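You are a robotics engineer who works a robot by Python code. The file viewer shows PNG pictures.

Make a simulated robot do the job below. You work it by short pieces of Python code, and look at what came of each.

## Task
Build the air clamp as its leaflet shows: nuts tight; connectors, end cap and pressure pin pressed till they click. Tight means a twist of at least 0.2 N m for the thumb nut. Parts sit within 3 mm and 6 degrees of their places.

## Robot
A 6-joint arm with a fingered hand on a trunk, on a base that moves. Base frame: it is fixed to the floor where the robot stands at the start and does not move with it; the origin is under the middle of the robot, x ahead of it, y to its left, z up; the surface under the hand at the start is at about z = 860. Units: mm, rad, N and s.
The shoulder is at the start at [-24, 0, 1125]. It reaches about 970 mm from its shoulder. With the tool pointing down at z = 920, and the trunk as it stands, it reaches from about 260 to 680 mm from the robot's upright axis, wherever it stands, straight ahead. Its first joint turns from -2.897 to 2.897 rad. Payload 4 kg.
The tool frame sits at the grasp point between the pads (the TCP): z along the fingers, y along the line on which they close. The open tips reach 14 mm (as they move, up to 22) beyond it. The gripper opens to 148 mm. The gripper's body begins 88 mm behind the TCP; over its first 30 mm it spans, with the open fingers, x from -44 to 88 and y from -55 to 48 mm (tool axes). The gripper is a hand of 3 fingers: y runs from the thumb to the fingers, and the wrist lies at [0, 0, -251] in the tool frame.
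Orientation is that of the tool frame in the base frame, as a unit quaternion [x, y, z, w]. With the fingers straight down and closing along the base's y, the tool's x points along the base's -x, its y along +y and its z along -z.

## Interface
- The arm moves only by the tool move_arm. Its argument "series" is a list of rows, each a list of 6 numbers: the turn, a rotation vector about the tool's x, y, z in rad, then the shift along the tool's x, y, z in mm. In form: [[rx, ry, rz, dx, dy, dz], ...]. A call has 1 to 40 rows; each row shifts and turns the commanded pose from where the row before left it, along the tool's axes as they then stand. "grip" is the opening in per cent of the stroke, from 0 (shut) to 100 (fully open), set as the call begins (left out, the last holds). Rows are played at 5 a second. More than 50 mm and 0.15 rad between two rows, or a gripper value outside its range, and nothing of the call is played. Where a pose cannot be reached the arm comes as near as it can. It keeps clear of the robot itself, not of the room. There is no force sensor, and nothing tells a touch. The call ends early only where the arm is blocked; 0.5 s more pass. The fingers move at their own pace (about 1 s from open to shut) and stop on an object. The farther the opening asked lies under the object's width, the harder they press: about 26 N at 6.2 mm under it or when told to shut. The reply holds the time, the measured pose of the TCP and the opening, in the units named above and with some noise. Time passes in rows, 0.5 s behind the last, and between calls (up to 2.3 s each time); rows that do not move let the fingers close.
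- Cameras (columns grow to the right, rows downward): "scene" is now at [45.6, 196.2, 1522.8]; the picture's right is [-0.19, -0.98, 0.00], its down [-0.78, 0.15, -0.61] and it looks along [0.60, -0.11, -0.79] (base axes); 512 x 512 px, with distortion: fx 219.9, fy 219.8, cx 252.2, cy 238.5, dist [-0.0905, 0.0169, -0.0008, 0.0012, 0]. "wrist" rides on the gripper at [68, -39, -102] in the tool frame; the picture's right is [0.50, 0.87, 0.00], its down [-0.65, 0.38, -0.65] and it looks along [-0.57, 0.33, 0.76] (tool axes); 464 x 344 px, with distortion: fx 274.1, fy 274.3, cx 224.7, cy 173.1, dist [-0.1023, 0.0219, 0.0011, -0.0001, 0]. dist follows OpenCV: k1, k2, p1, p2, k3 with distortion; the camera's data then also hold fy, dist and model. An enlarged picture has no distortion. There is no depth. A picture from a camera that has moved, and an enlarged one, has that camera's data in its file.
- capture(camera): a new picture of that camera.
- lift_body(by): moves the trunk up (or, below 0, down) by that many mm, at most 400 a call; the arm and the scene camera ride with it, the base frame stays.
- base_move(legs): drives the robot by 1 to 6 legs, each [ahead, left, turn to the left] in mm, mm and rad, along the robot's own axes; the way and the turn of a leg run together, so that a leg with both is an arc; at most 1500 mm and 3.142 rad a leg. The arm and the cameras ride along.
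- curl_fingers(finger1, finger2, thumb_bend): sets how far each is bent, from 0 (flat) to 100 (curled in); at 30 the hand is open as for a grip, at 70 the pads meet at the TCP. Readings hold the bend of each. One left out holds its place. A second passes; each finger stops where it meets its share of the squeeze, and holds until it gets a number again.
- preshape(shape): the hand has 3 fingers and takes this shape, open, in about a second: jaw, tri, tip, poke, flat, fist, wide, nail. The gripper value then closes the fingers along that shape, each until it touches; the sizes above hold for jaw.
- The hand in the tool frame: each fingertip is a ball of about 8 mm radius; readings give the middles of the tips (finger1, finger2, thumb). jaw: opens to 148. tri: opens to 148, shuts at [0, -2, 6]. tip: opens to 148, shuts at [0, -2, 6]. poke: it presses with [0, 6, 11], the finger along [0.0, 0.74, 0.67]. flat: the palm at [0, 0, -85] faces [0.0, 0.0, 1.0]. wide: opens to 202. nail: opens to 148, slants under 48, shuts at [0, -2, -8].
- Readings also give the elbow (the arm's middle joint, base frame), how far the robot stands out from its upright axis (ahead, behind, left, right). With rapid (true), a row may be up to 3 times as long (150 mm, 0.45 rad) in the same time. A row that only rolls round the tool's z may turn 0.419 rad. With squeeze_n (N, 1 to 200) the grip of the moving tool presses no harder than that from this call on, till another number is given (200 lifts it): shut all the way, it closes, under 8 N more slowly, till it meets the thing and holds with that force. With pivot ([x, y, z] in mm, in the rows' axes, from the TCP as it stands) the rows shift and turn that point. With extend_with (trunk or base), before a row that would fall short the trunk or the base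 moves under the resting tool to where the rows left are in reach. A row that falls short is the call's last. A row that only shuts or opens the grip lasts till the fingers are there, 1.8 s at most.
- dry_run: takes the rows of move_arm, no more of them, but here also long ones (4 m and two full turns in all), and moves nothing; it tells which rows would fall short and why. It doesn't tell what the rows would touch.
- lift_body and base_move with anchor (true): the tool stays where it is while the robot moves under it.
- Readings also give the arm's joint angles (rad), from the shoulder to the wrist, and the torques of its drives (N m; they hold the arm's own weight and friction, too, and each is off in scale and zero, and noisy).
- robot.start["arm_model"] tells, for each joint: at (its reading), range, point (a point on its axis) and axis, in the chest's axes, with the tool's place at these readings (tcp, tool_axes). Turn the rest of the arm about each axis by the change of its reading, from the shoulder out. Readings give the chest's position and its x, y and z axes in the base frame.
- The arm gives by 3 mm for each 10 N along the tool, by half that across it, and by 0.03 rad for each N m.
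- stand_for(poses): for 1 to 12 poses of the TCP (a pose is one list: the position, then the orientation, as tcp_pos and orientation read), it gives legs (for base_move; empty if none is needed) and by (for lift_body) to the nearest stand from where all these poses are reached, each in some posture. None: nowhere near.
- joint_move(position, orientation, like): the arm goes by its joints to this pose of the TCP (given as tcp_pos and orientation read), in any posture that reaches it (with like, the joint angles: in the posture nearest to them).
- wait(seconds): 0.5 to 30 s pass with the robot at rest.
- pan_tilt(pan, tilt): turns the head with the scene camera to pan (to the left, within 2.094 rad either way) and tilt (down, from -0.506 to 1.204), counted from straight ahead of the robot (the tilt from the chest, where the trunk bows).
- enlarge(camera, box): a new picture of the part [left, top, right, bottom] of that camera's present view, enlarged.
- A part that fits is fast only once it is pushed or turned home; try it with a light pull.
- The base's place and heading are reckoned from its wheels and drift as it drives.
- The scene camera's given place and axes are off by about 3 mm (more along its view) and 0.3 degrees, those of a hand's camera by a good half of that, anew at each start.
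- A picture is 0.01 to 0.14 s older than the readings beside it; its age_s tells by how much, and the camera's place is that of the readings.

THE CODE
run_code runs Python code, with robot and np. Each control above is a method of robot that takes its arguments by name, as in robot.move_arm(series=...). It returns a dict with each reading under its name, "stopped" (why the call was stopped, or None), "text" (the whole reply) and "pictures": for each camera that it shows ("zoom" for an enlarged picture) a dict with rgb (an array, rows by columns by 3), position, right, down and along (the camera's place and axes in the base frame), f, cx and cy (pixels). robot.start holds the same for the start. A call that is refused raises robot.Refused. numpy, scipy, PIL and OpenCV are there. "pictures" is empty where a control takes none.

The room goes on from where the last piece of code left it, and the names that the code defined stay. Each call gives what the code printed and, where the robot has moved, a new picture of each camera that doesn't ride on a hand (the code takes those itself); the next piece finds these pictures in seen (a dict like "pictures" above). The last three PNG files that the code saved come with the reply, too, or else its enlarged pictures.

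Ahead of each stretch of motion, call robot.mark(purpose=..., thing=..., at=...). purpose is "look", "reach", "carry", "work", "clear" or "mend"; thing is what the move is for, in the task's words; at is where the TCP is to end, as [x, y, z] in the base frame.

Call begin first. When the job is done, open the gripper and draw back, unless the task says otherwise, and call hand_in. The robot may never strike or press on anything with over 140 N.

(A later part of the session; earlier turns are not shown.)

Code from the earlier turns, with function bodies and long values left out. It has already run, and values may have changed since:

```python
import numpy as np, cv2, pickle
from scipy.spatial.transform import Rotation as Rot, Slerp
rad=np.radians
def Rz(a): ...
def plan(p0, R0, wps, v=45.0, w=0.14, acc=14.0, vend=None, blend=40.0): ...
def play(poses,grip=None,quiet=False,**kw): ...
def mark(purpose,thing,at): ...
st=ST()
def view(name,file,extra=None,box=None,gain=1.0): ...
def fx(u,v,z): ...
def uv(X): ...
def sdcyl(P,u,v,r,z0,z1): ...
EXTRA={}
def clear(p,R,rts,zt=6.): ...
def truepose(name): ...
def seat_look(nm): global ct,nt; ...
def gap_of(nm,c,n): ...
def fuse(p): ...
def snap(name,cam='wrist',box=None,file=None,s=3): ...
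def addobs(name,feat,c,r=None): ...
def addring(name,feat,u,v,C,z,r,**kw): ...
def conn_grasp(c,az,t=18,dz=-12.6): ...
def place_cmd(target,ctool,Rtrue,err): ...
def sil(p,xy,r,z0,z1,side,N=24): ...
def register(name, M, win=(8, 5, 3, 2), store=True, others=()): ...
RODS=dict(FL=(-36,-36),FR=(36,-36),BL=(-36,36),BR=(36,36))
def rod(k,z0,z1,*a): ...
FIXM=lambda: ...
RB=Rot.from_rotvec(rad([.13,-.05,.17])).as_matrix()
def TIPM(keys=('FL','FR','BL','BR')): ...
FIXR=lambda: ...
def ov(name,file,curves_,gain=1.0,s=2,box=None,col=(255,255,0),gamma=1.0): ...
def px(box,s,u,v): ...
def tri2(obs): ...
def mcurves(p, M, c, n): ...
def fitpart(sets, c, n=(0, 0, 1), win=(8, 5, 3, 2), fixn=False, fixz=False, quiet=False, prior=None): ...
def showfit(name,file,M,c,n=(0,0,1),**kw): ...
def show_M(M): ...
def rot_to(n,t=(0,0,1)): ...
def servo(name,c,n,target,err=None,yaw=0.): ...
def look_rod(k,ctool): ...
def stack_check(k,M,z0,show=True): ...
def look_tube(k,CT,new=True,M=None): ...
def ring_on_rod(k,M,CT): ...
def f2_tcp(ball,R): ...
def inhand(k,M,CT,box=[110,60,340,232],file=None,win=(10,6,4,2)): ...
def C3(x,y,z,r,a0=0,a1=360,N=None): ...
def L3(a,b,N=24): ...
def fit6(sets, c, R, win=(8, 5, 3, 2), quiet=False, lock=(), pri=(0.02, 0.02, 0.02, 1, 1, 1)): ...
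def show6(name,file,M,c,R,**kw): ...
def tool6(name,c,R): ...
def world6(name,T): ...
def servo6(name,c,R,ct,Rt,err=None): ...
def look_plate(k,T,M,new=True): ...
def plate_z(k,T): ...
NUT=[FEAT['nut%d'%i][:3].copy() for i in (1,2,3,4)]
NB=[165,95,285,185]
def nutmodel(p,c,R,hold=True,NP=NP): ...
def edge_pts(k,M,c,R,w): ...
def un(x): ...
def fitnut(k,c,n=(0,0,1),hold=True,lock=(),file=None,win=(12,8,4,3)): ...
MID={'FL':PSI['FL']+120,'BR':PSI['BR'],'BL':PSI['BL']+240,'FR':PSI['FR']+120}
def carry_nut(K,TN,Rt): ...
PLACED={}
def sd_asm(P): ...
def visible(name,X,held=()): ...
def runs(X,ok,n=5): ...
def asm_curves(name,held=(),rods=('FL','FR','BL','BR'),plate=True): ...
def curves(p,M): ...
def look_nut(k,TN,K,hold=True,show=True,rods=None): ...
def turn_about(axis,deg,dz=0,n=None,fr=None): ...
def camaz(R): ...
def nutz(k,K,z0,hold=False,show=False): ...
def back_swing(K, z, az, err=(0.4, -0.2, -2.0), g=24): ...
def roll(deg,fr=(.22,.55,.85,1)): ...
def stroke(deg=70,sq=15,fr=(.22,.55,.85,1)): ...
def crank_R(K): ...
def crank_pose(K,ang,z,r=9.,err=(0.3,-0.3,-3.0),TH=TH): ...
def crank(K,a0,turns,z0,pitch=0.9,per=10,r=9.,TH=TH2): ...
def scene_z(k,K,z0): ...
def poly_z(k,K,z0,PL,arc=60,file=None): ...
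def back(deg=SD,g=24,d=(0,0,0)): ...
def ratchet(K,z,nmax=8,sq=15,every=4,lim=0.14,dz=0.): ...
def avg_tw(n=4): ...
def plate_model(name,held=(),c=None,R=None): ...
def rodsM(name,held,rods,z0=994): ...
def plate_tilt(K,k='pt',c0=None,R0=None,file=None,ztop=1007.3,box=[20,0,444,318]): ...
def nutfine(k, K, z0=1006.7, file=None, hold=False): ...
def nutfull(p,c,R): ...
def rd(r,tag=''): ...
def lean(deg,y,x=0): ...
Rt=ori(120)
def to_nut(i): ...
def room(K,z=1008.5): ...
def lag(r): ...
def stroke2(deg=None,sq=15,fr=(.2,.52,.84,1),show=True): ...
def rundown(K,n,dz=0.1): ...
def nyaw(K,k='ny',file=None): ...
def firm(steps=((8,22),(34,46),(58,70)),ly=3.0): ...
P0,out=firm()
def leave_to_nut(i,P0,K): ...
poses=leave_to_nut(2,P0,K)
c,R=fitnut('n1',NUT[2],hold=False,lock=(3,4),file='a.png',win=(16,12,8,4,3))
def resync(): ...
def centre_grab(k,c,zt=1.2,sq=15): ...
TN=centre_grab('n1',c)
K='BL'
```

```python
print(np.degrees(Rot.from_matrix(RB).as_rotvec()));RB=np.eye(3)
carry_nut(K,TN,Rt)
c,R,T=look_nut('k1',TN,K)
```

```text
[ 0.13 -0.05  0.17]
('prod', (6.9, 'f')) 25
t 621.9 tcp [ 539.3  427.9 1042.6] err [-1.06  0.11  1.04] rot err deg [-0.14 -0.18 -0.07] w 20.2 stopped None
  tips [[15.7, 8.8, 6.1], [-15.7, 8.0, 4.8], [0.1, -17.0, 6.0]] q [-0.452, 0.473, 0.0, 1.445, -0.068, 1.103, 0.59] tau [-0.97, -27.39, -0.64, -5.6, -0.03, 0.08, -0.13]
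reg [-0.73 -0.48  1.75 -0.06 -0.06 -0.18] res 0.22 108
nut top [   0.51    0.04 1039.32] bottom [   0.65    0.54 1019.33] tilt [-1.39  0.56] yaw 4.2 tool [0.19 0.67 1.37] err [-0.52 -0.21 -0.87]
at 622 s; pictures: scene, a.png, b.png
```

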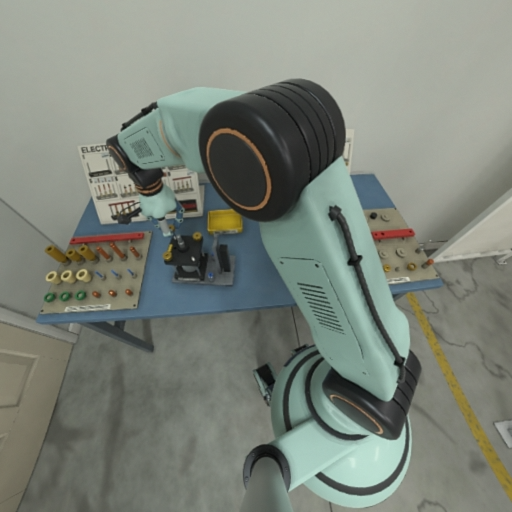

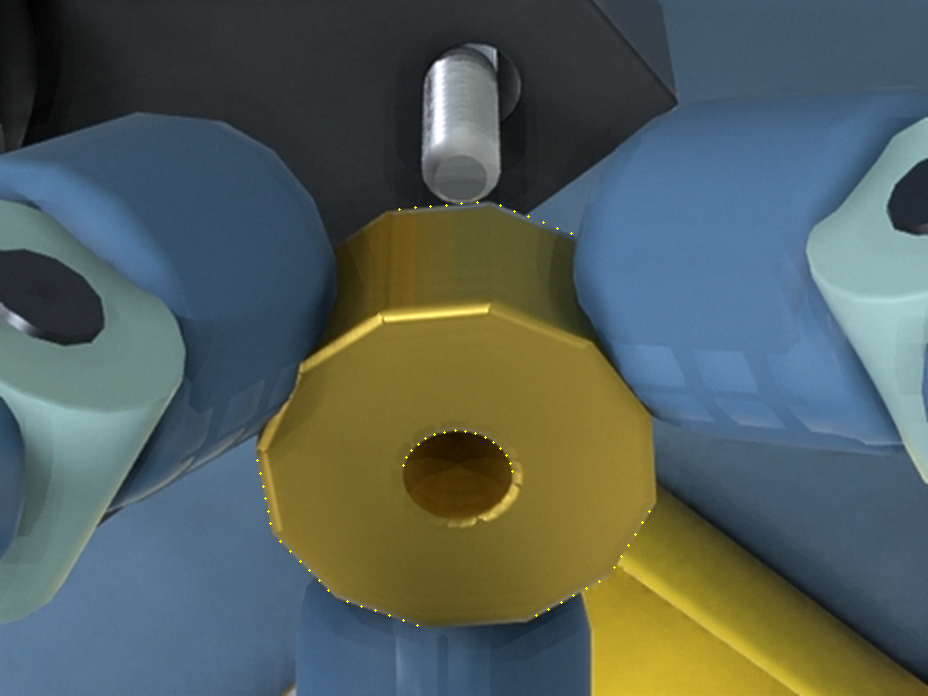

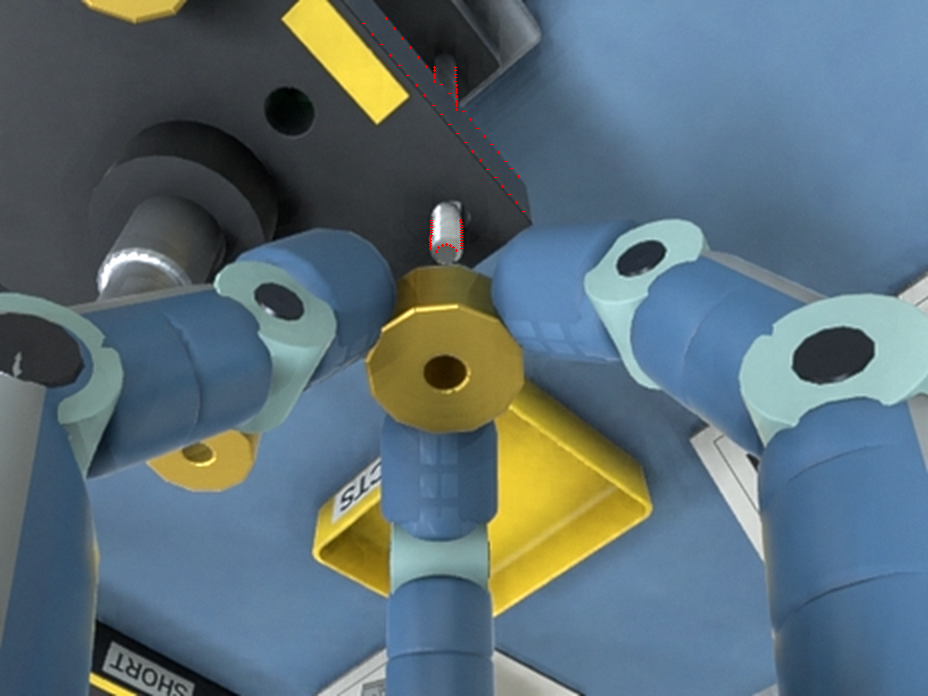

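```python
n=R[:,2];nn=(n+[0,0,1])/np.linalg.norm(n+[0,0,1])
p1,R1=servo('k1',c-20*n,nn,fx(*RODS[K],1005.8))
play(plan(st.p,st.R,[(p1,R1)],v=7,acc=4))
c,R,T=look_nut('k2',T,K)
```

```text
t 622.8 tcp [ 539.6  428.5 1028.4] err [-0.56  0.1   0.35] rot err deg [-0.35 -0.05  0.1 ] w 20.3 stopped None
  tips [[15.7, 8.8, 6.1], [-15.2, 9.5, 4.6], [0.1, -17.0, 6.0]] q [-0.443, 0.492, 0.0, 1.454, -0.056, 1.084, 0.578] tau [-1.37, -27.25, -0.58, -5.52, -0.13, 0.11, -0.14]
reg [-1.3   0.18  1.5   0.    0.09  0.09] res 0.22 67
nut top [   1.4    -0.13 1026.1 ] bottom [   1.54    0.09 1006.1 ] tilt [-0.59  0.48] yaw 4.2 tool [0.2  0.67 1.37] err [-0.56 -1.7  -0.57]
at 623 s; pictures: scene, a.png, b.png
```

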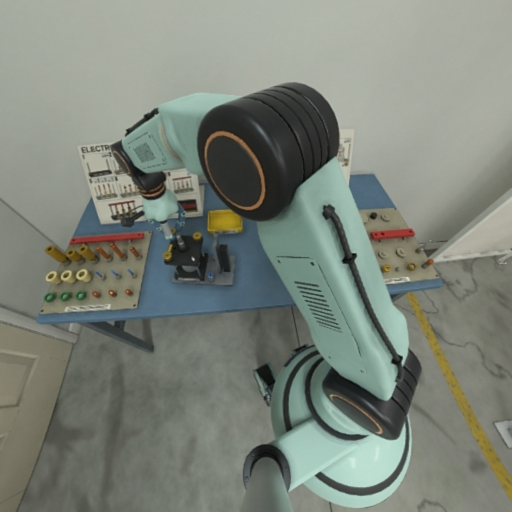

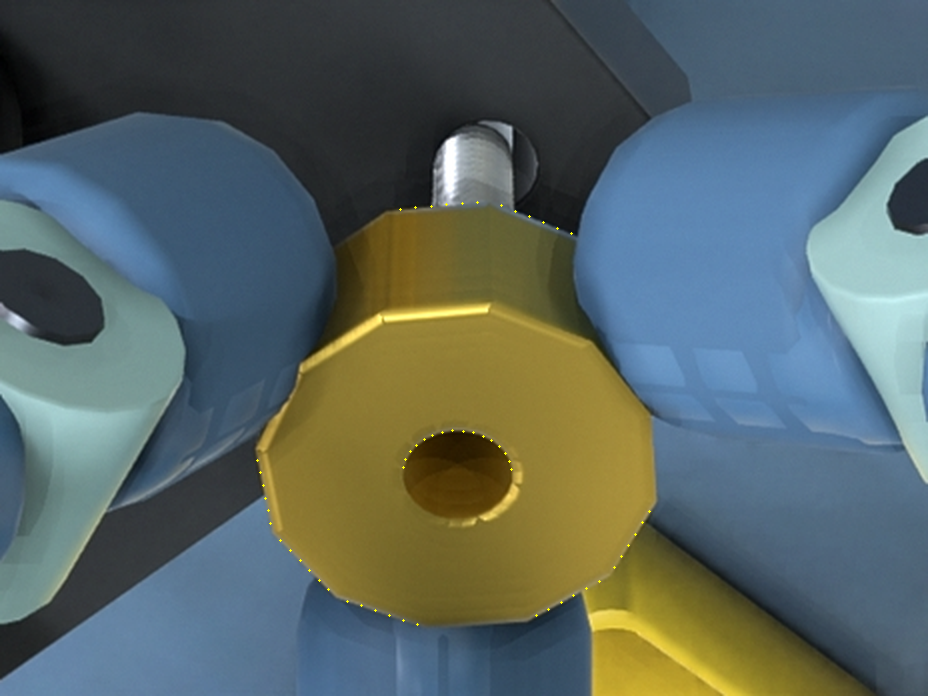

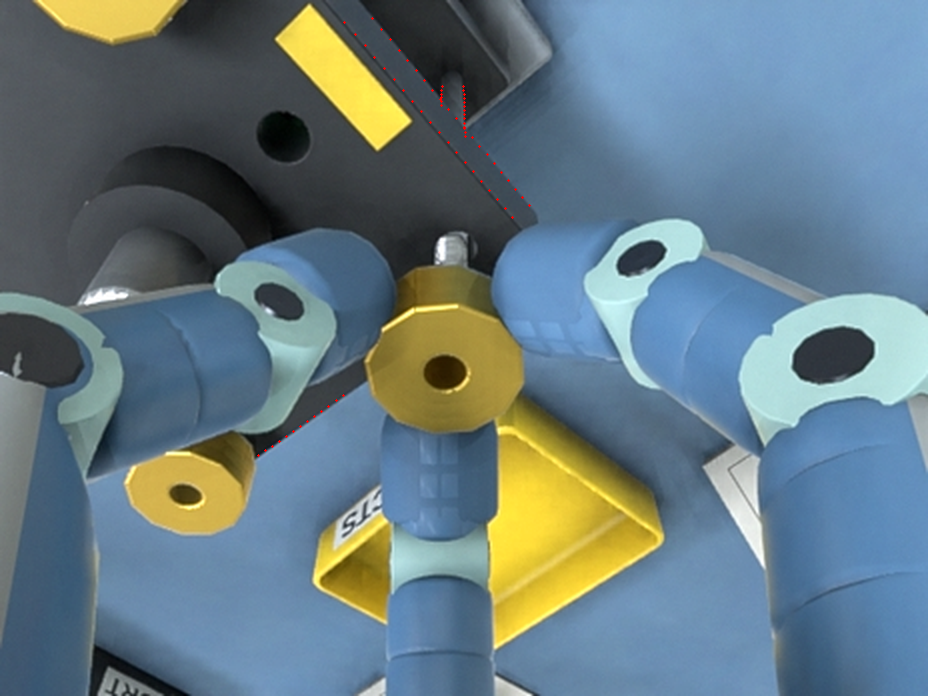

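```python
PLC=fx(-0.8,0.25,987.8)
d=fx(-1.2,0,0)-fx(0,0,0);P0=st.p.copy();R0=st.R.copy()
r=play([(P0+d+[0,0,-.8],R0),(P0+d+[0,0,-3],R0),(P0+d+[0,0,-5.6],R0)])
c,R,T=look_nut('k2',T,K)
```

```text
t 623.7 tcp [ 539.6  428.7 1022.5] err [-0.71 -0.89  0.05] rot err deg [-0.35 -0.05  0.1 ] w 19.8 stopped None
  tips [[15.7, 8.8, 6.1], [-15.2, 9.5, 4.6], [0.4, -16.9, 4.9]] q [-0.445, 0.501, 0.0, 1.457, -0.056, 1.072, 0.579] tau [-0.75, -26.03, -0.5, -5.47, 0.01, 0.06, -0.13]
reg [-0.9  -0.55  0.22 -0.04 -0.08 -0.14] res 0.20 72
nut top [  -0.91   -0.13 1020.69] bottom [  -0.35    0.1  1000.7 ] tilt [-0.47  1.67] yaw 5.8 tool [0.6  0.93 1.37] err [-0.6  -1.04 -0.38]
at 624 s; pictures: scene, a.png, b.png
```

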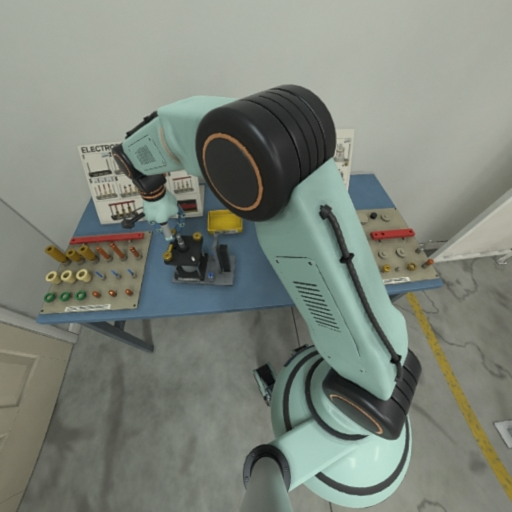

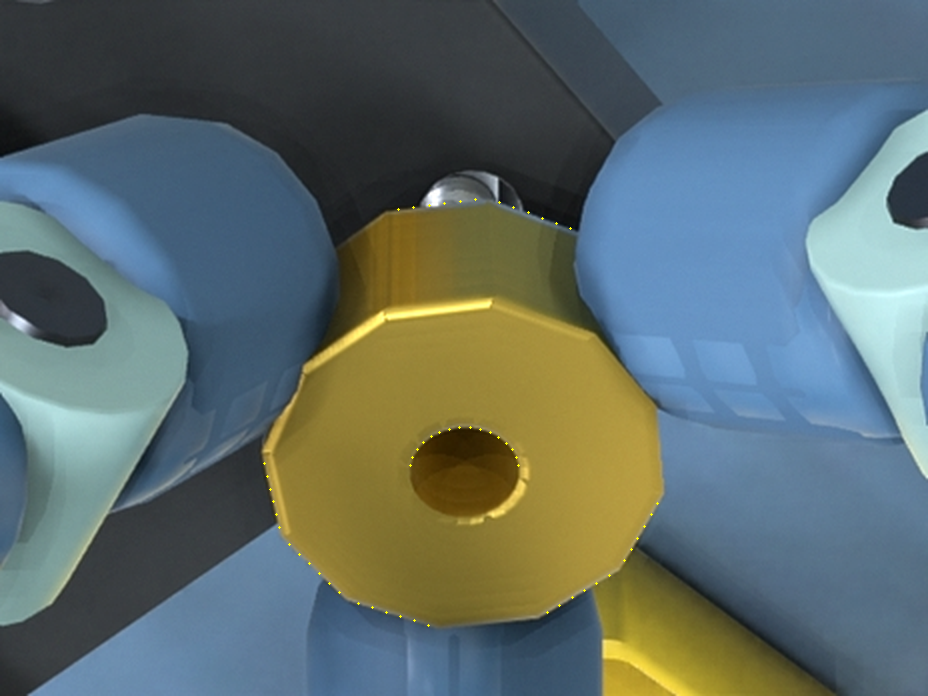

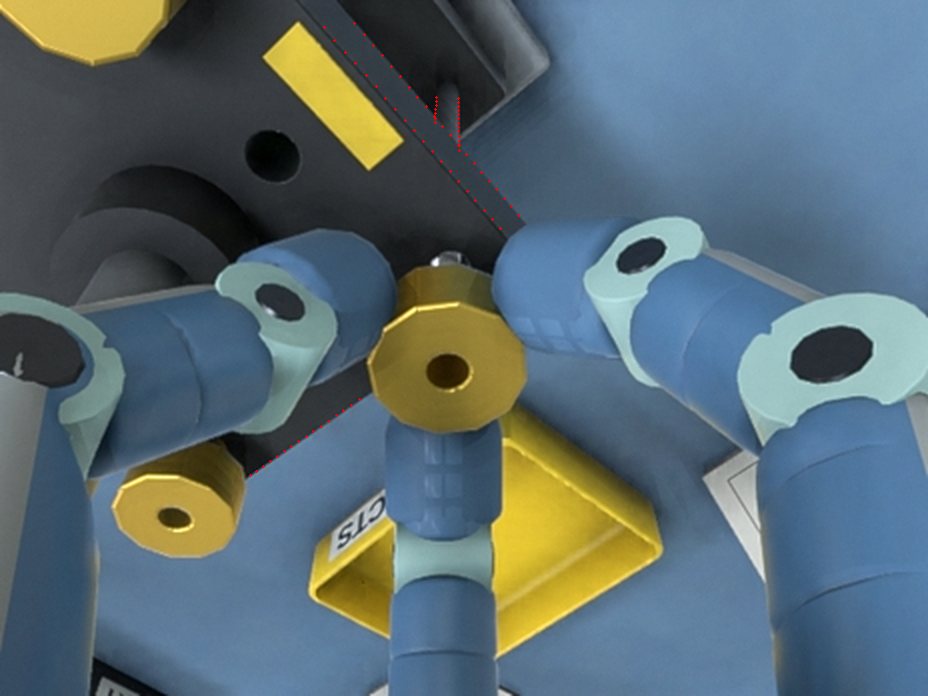

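```python
P0=st.p.copy();R0=st.R.copy();d=fx(0.5,0,0)-fx(0,0,0)
r=play([(P0+d+[0,0,-4],R0),(P0+d+[0,0,-7.5],R0),(P0+d+[0,0,-9.6],R0)])
c,R,T=look_nut('k2',T,K,show=False)
if 1010.5<c[2]<1014.5:
    mark('work','thumb nut',st.p)
    axis=st.p+(c-truepose('k2')[0])
    r=play(turn_about(axis,-70,dz=-0.2))
    c,R,T=look_nut('k2',T,K)
```

```text
t 624.8 tcp [ 540.   428.  1012.7] err [-0.25 -1.09 -0.15] rot err deg [-0.19 -0.03  0.1 ] w 19.7 stopped None
  tips [[15.7, 8.8, 6.1], [-15.2, 9.5, 4.6], [-0.3, -16.8, 6.9]] q [-0.443, 0.511, 0.0, 1.468, -0.058, 1.051, 0.579] tau [-1.59, -26.49, -0.56, -5.49, 0.52, -0.3, -0.15]
reg [-0.29 -0.23  0.54 -0.04 -0.   -0.09] res 0.22 76
nut top [   0.41    0.43 1011.14] bottom [  0.38   0.44 991.14] tilt [-0.03 -0.07] yaw 5.0 tool [-0.18  0.81  1.19] err [-0.2  -1.13 -0.51]
t 627.2 tcp [ 540.6  428.3 1013.5] err [-0.18 -1.57  0.85] rot err deg [-0.13 -0.03  0.1 ] w 20.3 stopped None
  tips [[15.7, 8.8, 6.1], [-15.2, 9.5, 4.6], [0.2, -15.5, 5.1]] q [-0.443, 0.503, 0.0, 1.484, -0.058, 1.03, 1.803] tau [-1.04, -26.28, -0.73, -5.28, 0.17, 0.26, -0.11]
reg [-1.13 -0.04  2.37  0.06  0.1   0.04] res 0.20 156
nut top [   1.25   -0.69 1011.16] bottom [  1.25  -0.64 991.16] tilt [-0.16  0.01] yaw 25.2 tool [0.32 0.96 1.09] err [-1.93 -1.98 -0.39]
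at 628 s; pictures: scene, a.png, b.png
```

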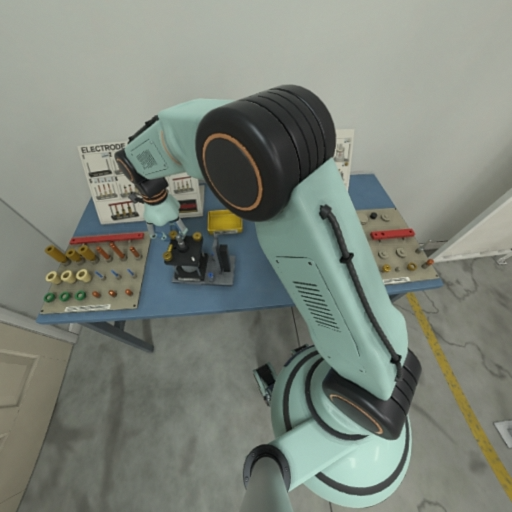

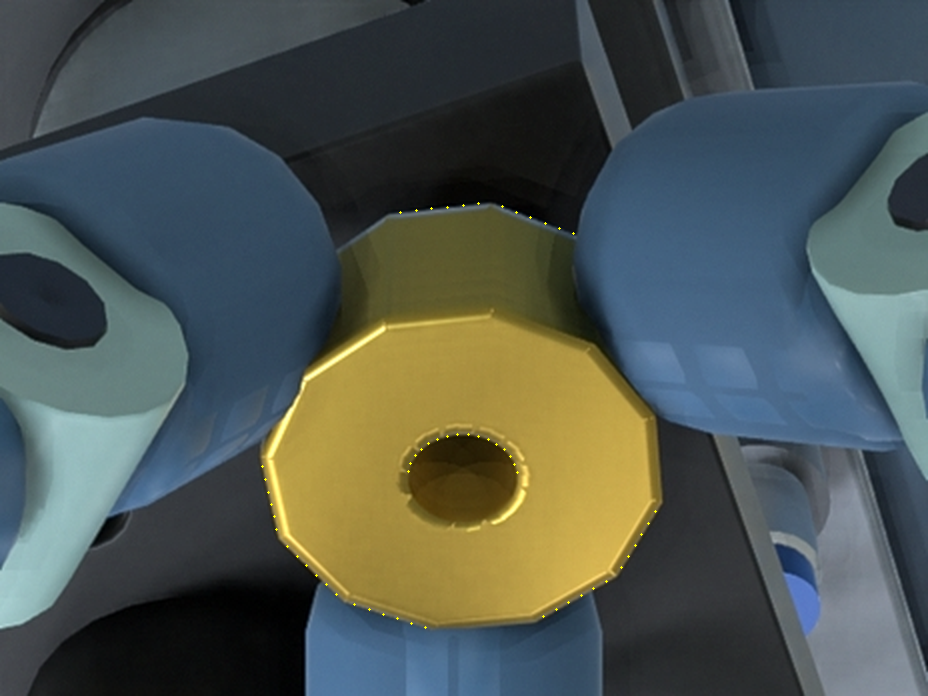

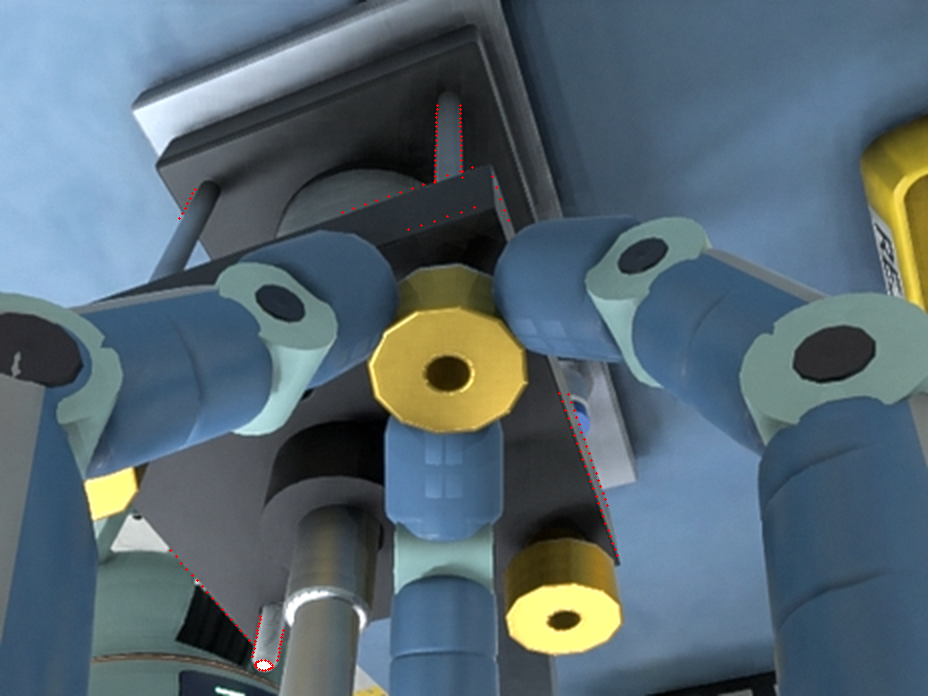

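```python
back_swing(K,1011.0,MID[K]+35.9,err=(-0.6,-1.3,0.0))
snap('n0',box=NB,s=2);c,R=fitnut('n0',fx(*RODS[K],1012),hold=False,lock=(3,4),file='a.png');print(uv(c),tool6('n0',c,R)[0])
done=rundown(K,10,dz=0.12)
snap('n0',box=NB,s=2);c,R=fitnut('n0',fx(*RODS[K],1010.5),hold=False,lock=(3,4),file='b.png');print(uv(c),tool6('n0',c,R)[0])
```

```text
t 633.6 tcp [ 540.3  430.1 1010.3] err [-0.78  0.37 -0.7 ] rot err deg [-0.23 -0.11  0.25] w 37.5 stopped None
  tips [[21.5, 13.5, 5.4], [-21.9, 12.9, 5.1], [0.2, -25.1, 6.2]] q [-0.45, 0.511, 0.0, 1.477, -0.072, 1.035, 0.576] tau [-0.85, -27.45, -0.42, -5.13, 0.04, 0.08, -0.08]
[ -36.35   36.79 1012.  ] [-1.34  0.91 -1.39]
t 636 twist 0.01 lag 2 w 21.5 [-0.17, -27.86] [-0.48, 0.73] 
t 640 twist 0.01 lag 2 w 21.8 [-1.41, -28.8] [0.27, 0.41] 
t 645 twist -0.03 lag 5 w 21.3 [-1.06, -26.32] [-0.07, 0.39] 
t 649 twist -0.07 lag -1 w 20.5 [-1.59, -27.55] [0.36, -0.04] 
t 654 twist 0.08 lag 3 w 19.9 [-1.1, -30.51] [-0.06, 0.78] 
t 660 twist 0.06 lag 5 w 20.1 [0.09, -25.83] [-0.33, 0.72] 
t 664 twist -0.03 lag 1 w 19.7 [-0.98, -28.33] [0.0, 0.11] 
t 669 twist -0.05 lag 1 w 20.1 [-1.84, -28.49] [0.6, 0.5] 
t 674 twist 0.00 lag 2 w 20.1 [-0.23, -29.25] [-0.37, 0.56] 
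t 678 twist 0.03 lag 2 w 21.6 [-1.2, -28.81] [0.18, 0.94] 
[ -35.95   36.52 1010.2 ] [-1.46  1.2   0.7 ]
at 681 s; pictures: scene, a.png, b.png
```

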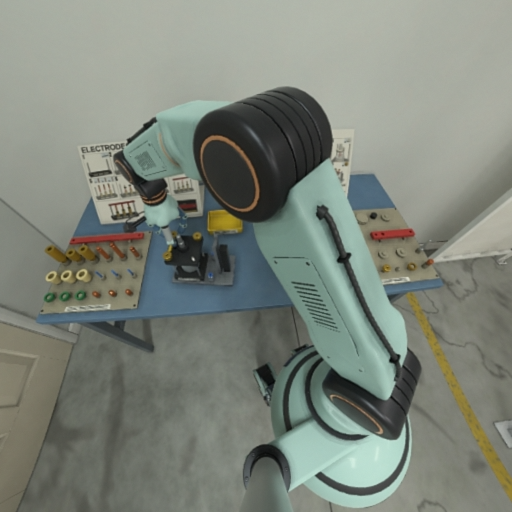

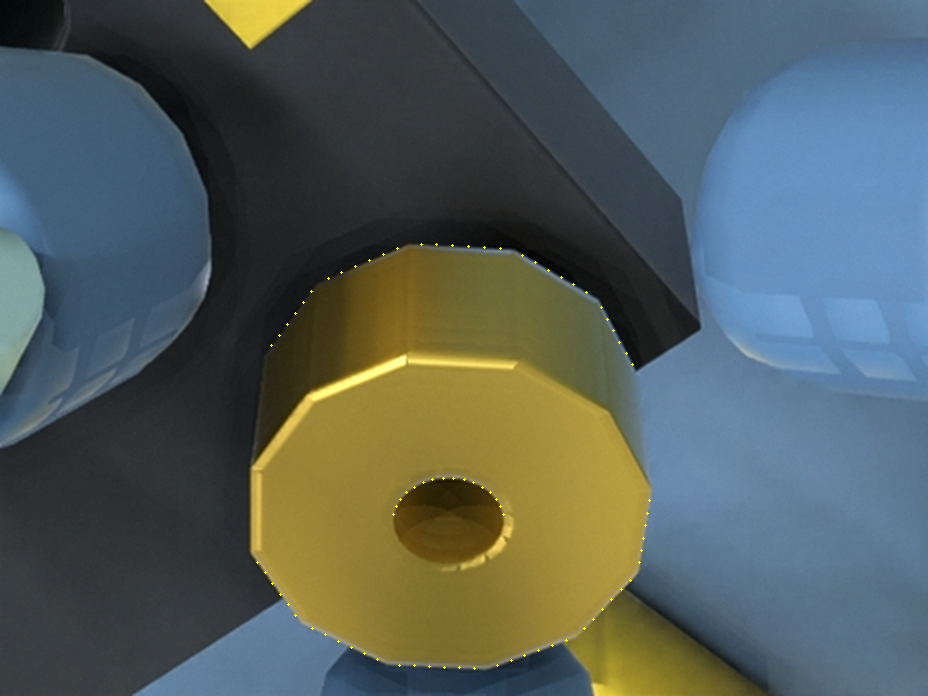

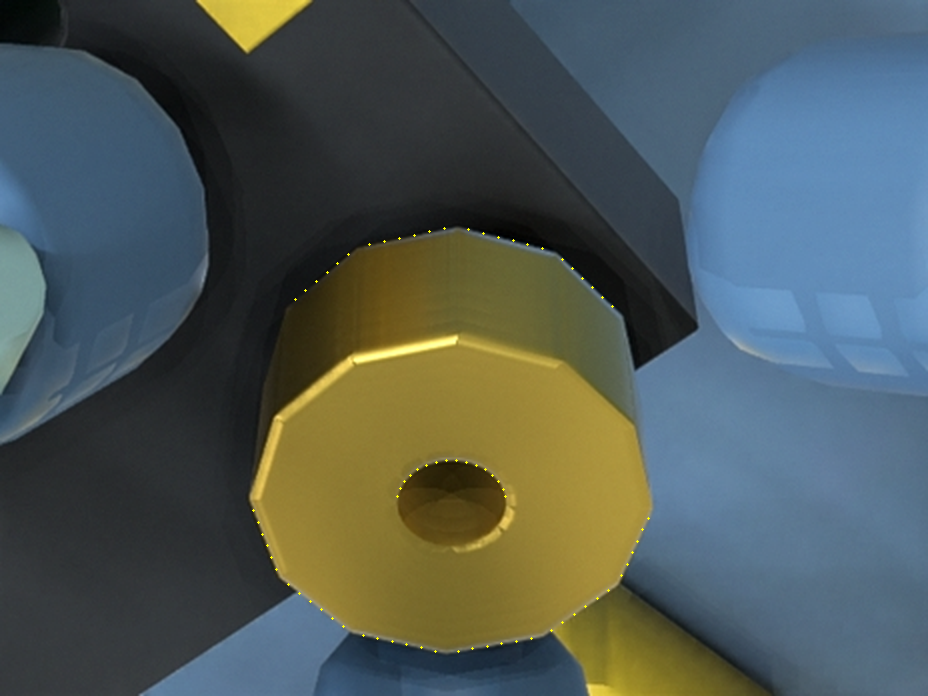

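```python
done=rundown(K,15,dz=0.1);print(done)
snap('n0',box=NB,s=2);view('n0','b.png')
```

```text
t 685 twist -0.06 lag 6 w 20.1 [-0.32, -24.49] [-0.42, 1.52] 
t 690 twist 0.05 lag 1 w 20.6 [-1.95, -29.29] [0.24, 0.34] 
t 695 twist -0.02 lag 4 w 19.3 [-0.97, -27.62] [-0.16, 0.06] 
t 700 twist -0.08 lag 4 w 19.3 [-0.41, -28.67] [0.03, 1.08] 
t 705 twist -0.03 lag -2 w 21.1 [-1.57, -30.75] [0.46, 0.6] 
t 709 twist -0.02 lag 3 w 19.7 [0.35, -28.11] [-0.56, 0.58] 
t 714 twist -0.05 lag 1 w 19.2 [-0.24, -28.95] [-0.53, -0.02] 
t 719 twist 0.04 lag -1 w 18.3 [-1.3, -28.78] [0.07, 0.78] 
t 724 twist 0.02 lag 4 w 19.7 [-1.76, -28.67] [0.24, 0.45] 
t 728 twist 0.07 lag 2 w 21.0 [-1.82, -27.12] [0.49, 0.57] 
t 733 twist 0.00 lag 8 w 21.8 [-1.77, -28.62] [0.49, 0.34] 
t 737 twist 0.20 lag 14 w 17.9 [0.05, -27.24] [-0.46, -0.05] 
True
at 737 s; pictures: scene, b.png
```

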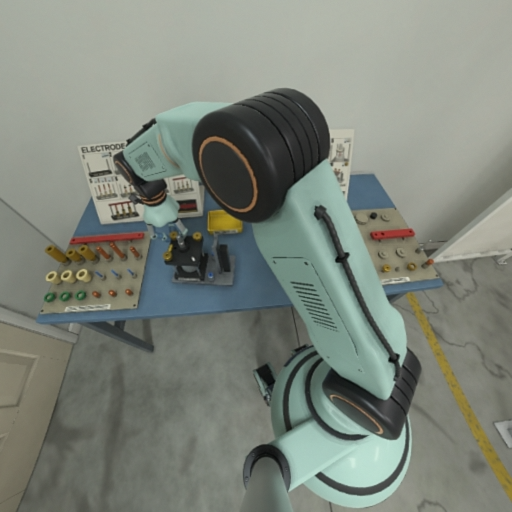

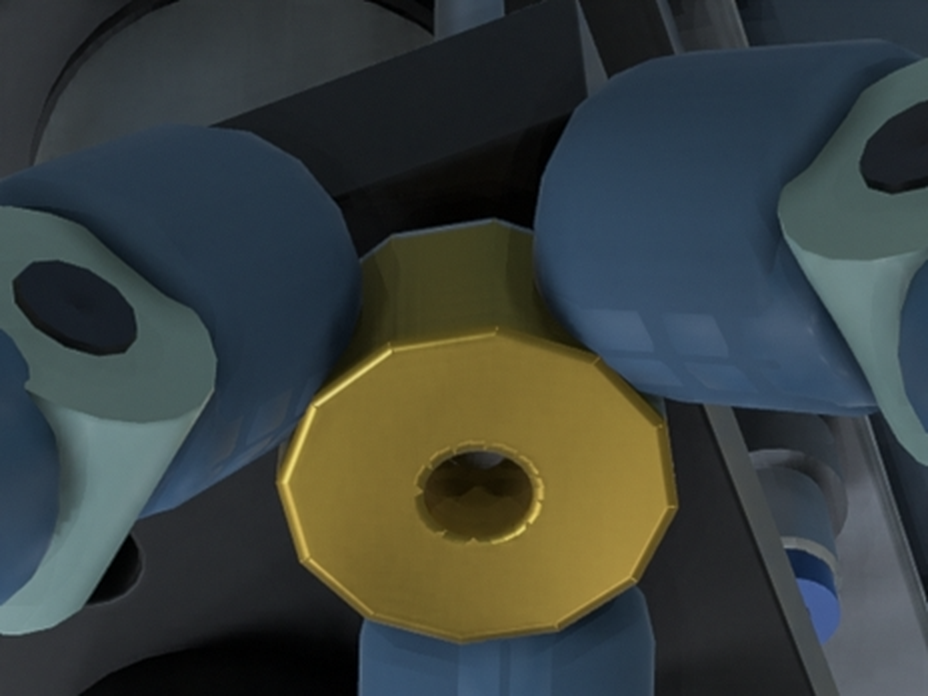

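```python
back();y0,T0=nyaw(K,file='a.png')
P0,out=firm()
if min(out[1:])<0.33:
    back(70,d=P0-st.p);y1,T1=nyaw(K,file='c.png')
    P0,out=firm()
snap('n1',box=NB,s=2)
c,R=fitnut('n1',fx(*RODS[K],1007.8),hold=True,lock=(3,4),file='b.png',win=(16,12,8,4,3));print(np.degrees(np.arctan2(R[1,0],R[0,0]))%30,tool6('n1',c,R)[0])
snap('pts',cam='scene',box=[155,220,220,285],s=2);view('pts','c.png',gain=1.8)
```

```text
nut [  -0.3     0.76 1007.66] yaw 28.3 tool [-1.18  1.04  1.1 ]
t 741 at 22 twist 0.11 lag 18 w 19.5 [1.18, -27.91] [-1.31, -0.38] [[15.3, 3.0, 4.5], [-12.5, 13.1, 4.1], [-0.1, -16.8, 6.3]] 
t 742 at 46 twist 0.29 lag 18 w 19.5 [1.38, -27.56] [-1.35, 0.58] [[15.3, 3.0, 4.5], [-12.2, 12.8, 5.2], [-0.1, -16.8, 6.3]] 
t 743 at 70 twist 0.32 lag 11 w 19.5 [1.05, -28.9] [-0.63, 1.77] [[15.0, 4.7, 4.0], [-14.6, 11.8, 4.6], [-0.1, -16.8, 6.3]] 
  nut [  -0.85    1.13 1008.67] yaw 13.9 tool [-1.    1.04  1.62]
t 748 at 22 twist 0.13 lag 21 w 18.7 [0.84, -30.07] [-1.07, -1.78] [[18.9, 1.3, 5.2], [-11.3, 11.3, 4.1], [0.6, -16.4, 5.8]] 
t 749 at 46 twist 0.25 lag 28 w 17.8 [2.07, -28.58] [-2.04, 0.46] [[14.3, 0.1, 4.5], [-9.7, 14.3, 5.4], [0.6, -16.4, 5.8]] 
t 750 at 70 twist 0.47 lag 27 w 17.8 [1.68, -29.27] [-1.17, 1.44] [[14.3, 0.1, 4.5], [-10.7, 15.1, 5.5], [0.0, -15.5, 6.2]] 
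24.443308410850378 [-1.56  0.54  0.5 ]
at 750 s; pictures: scene, a.png, b.png, c.png
```

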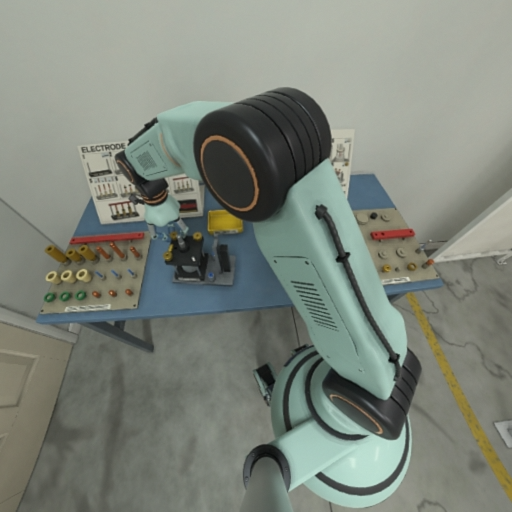

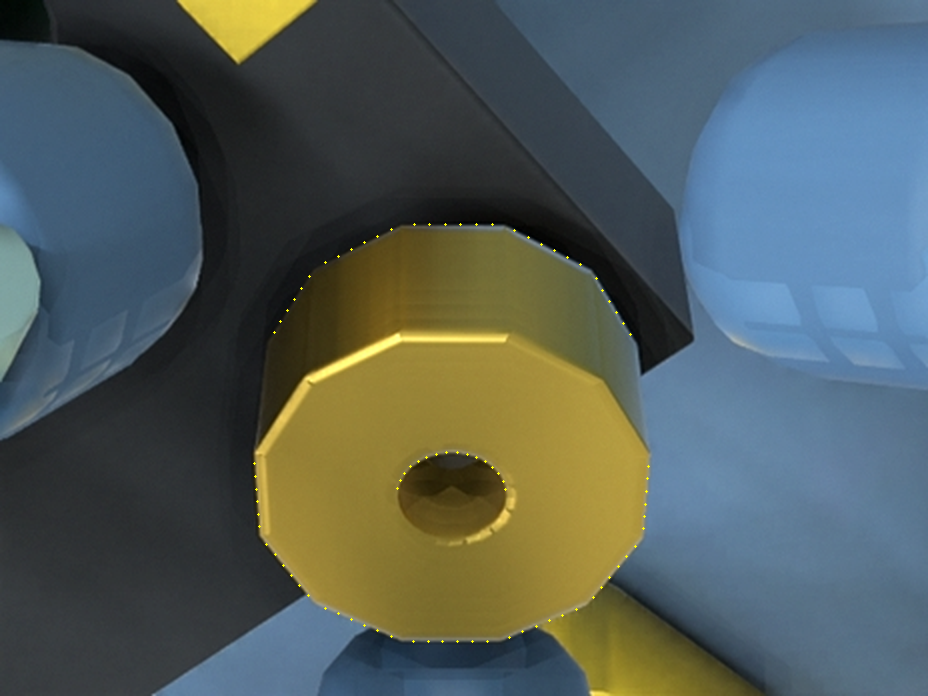

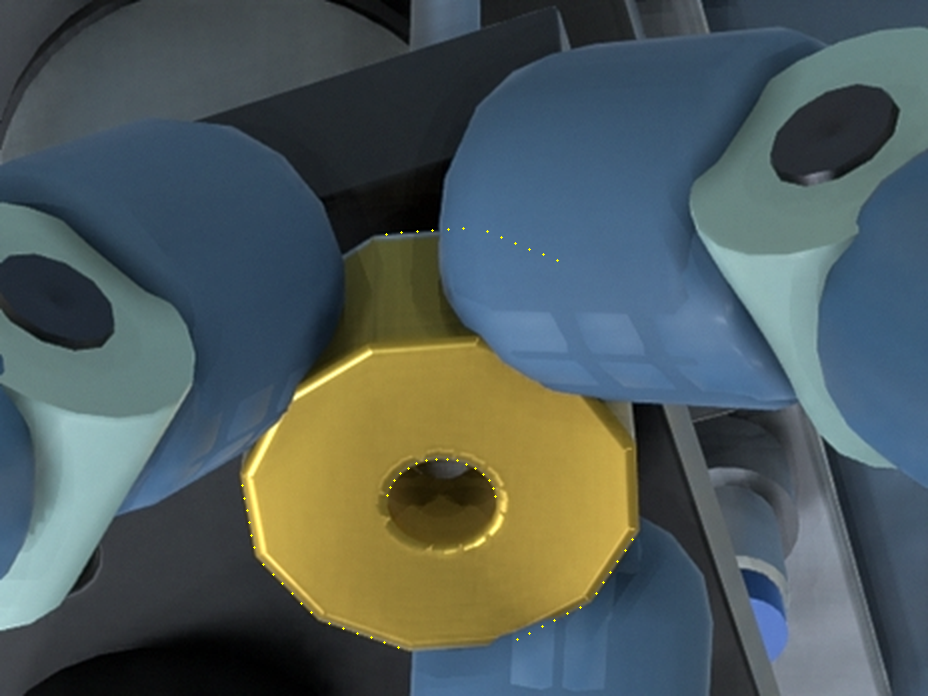

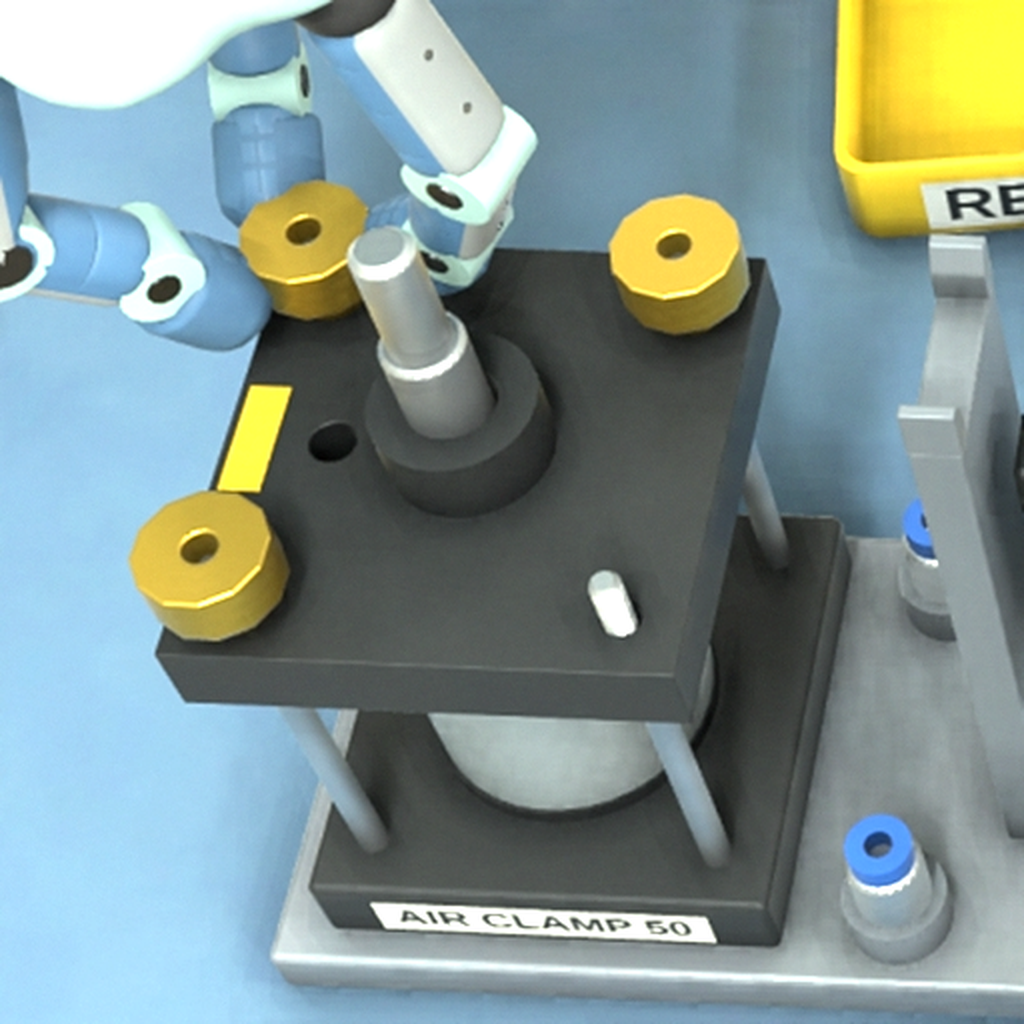

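```python
PLACED['BL']=lambda P: sdcyl(P,-36,36,12.5,987,1008.5);EXTRA['nutBL']=PLACED['BL']
def leave_to(P0,K,n,z1=968,z2=907,Rt=Rt):
    R0=st.R.copy();Rm=Rz(rad(10))@R0
    sl=Slerp([0,1],Rot.from_matrix([Rm,Rt]))
    wps=[(np.r_[P0[:2],1094],Rm),(np.r_[565,100,1090],sl(.55).as_matrix()),(np.r_[530,-75,1030],Rt),(np.r_[n,z1],Rt),(np.r_[n,z2],Rt)]
    poses=[(P0,R0),(P0,R0)]+plan(P0,R0,wps,v=46,acc=14,vend=9,blend=24)
    cl=[[c for c in clear(p_,R_,27.5) if c[0] not in (K,'nut'+K)][0] for p_,R_ in poses];print(len(poses),cl[1:7],min(cl[7:],key=lambda x:x[1][0]))
    return poses
poses=leave_to(P0,K,NUT[3][:2])
mark('reach','thumb nut',np.r_[NUT[3][:2],899])
play(poses,grip=27,squeeze_n=15)
snap('n1',box=[150,70,310,190],s=2)
c,R=fitnut('n1',NUT[3],hold=False,lock=(3,4),file='a.png',win=(16,12,8,4,3));print(c,tool6('n1',c,R)[0],truepose('n1')[0]-st.p)
```

```text
25 [('boss', (3.2, 'f')), ('prod', (7.6, 'f')), ('prod', (11.5, 'f')), ('prod', (30.2, 'f')), ('prod', (32.3, 'f')), ('prod', (41.3, 'f'))] ('post', (48.4, 'f'))
t 755.8 tcp [ 432.4 -252.9  909.5] err [-6.21 -2.69  2.5 ] rot err deg [-0.41  0.08 -0.32] w 40.9 stopped None
  tips [[24.2, 13.8, 6.8], [-23.6, 14.9, 6.3], [-0.4, -29.3, 6.2]] q [1.114, 0.421, 0.0, 2.135, 0.223, 0.536, -0.956] tau [1.2, -19.6, -0.4, -3.56, -0.02, 0.16, -0.17]
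[ 439.01 -250.78  896.2 ] [ 1.5   6.33 13.72] [-5.92 -1.96  2.94]
at 756 s; pictures: scene, a.png
```

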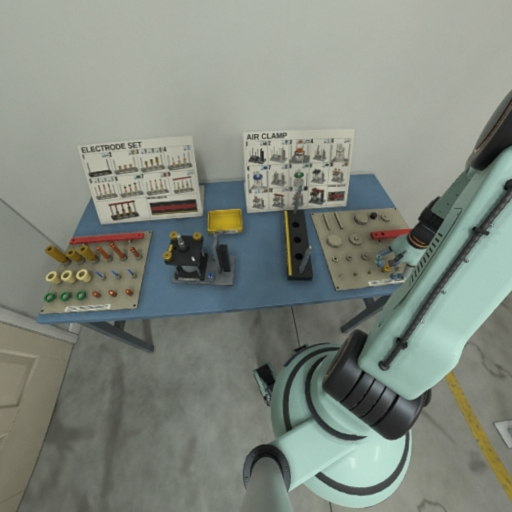

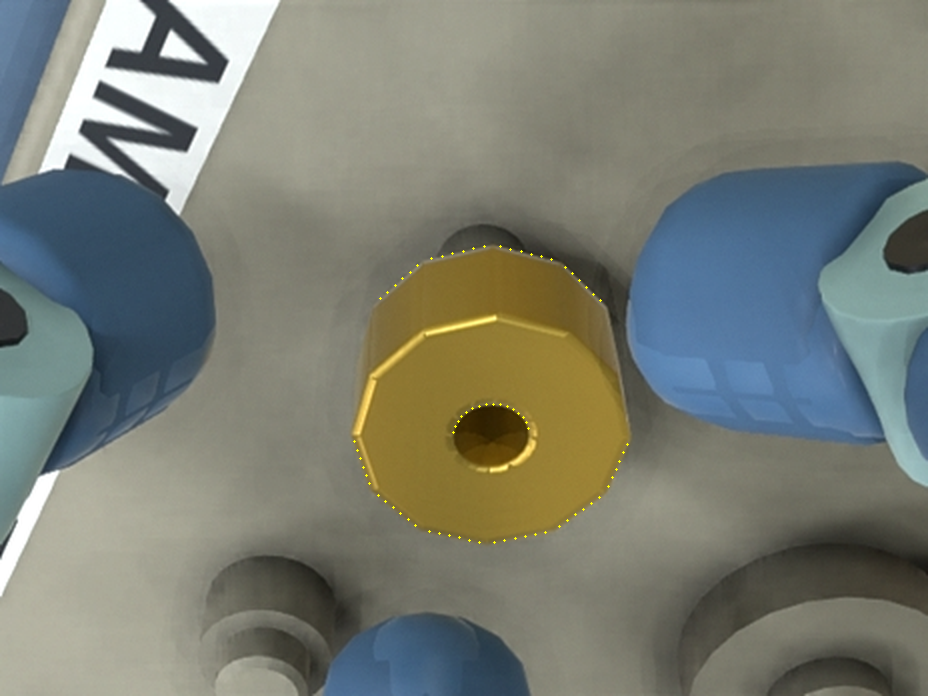

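```python
resync()
snap('lf',cam='scene',box=[243,160,353,213],s=2,file='b.png')
snap('tw',s=2,file='c.png')
TN=centre_grab('n1',c)
K='FR';room(K)
```

```text
resync [-6.21 -2.69  2.5 ] [-0.41  0.08 -0.32]
nut in tool [ 1.51  6.33 13.71]
before closing [-0.97  0.26  1.32]
21.8 [[14.6, 9.6, 5.3], [-13.7, 7.9, 5.2], [-0.4, -19.1, 6.2]] [0.9, -20.51, -0.51, -3.43, -0.05, 0.39, -0.16]
held [ 2.09 -0.16 -2.37] tilt [ 0.65 -0.67] [ 438.09 -247.05  899.27]
-45 [('prod', (-4.1, 'f')), ('boss', (-1.5, 'f'))] [('prod', (-3.8, 'f')), ('boss', (2.3, 'f'))]
-30 [('boss', (3.9, 'f')), ('prod', (7.3, 'f'))] [('boss', (6.6, 'f')), ('prod', (7.8, 'f'))]
-15 [('nutFL', (10.8, 'f')), ('boss', (11.7, 'f'))] [('boss', (12.9, 'f')), ('nutFL', (16.6, 'f'))]
0 [('nutFL', (13.6, 'f')), ('nutBR', (13.6, 'f'))] [('nutFL', (18.8, 'f')), ('nutBR', (18.8, 'f'))]
15 [('nutBR', (10.8, 'f')), ('boss', (12.6, 'f'))] [('boss', (13.7, 'f')), ('nutBR', (16.6, 'f'))]
30 [('boss', (4.8, 'f')), ('prod', (8.0, 'f'))] [('boss', (7.2, 'f')), ('prod', (8.4, 'f'))]
45 [('prod', (-3.5, 'f')), ('boss', (-1.1, 'f'))] [('prod', (-3.1, 'f')), ('boss', (2.7, 'f'))]
at 759 s; pictures: scene, b.png, c.png, a.png
```

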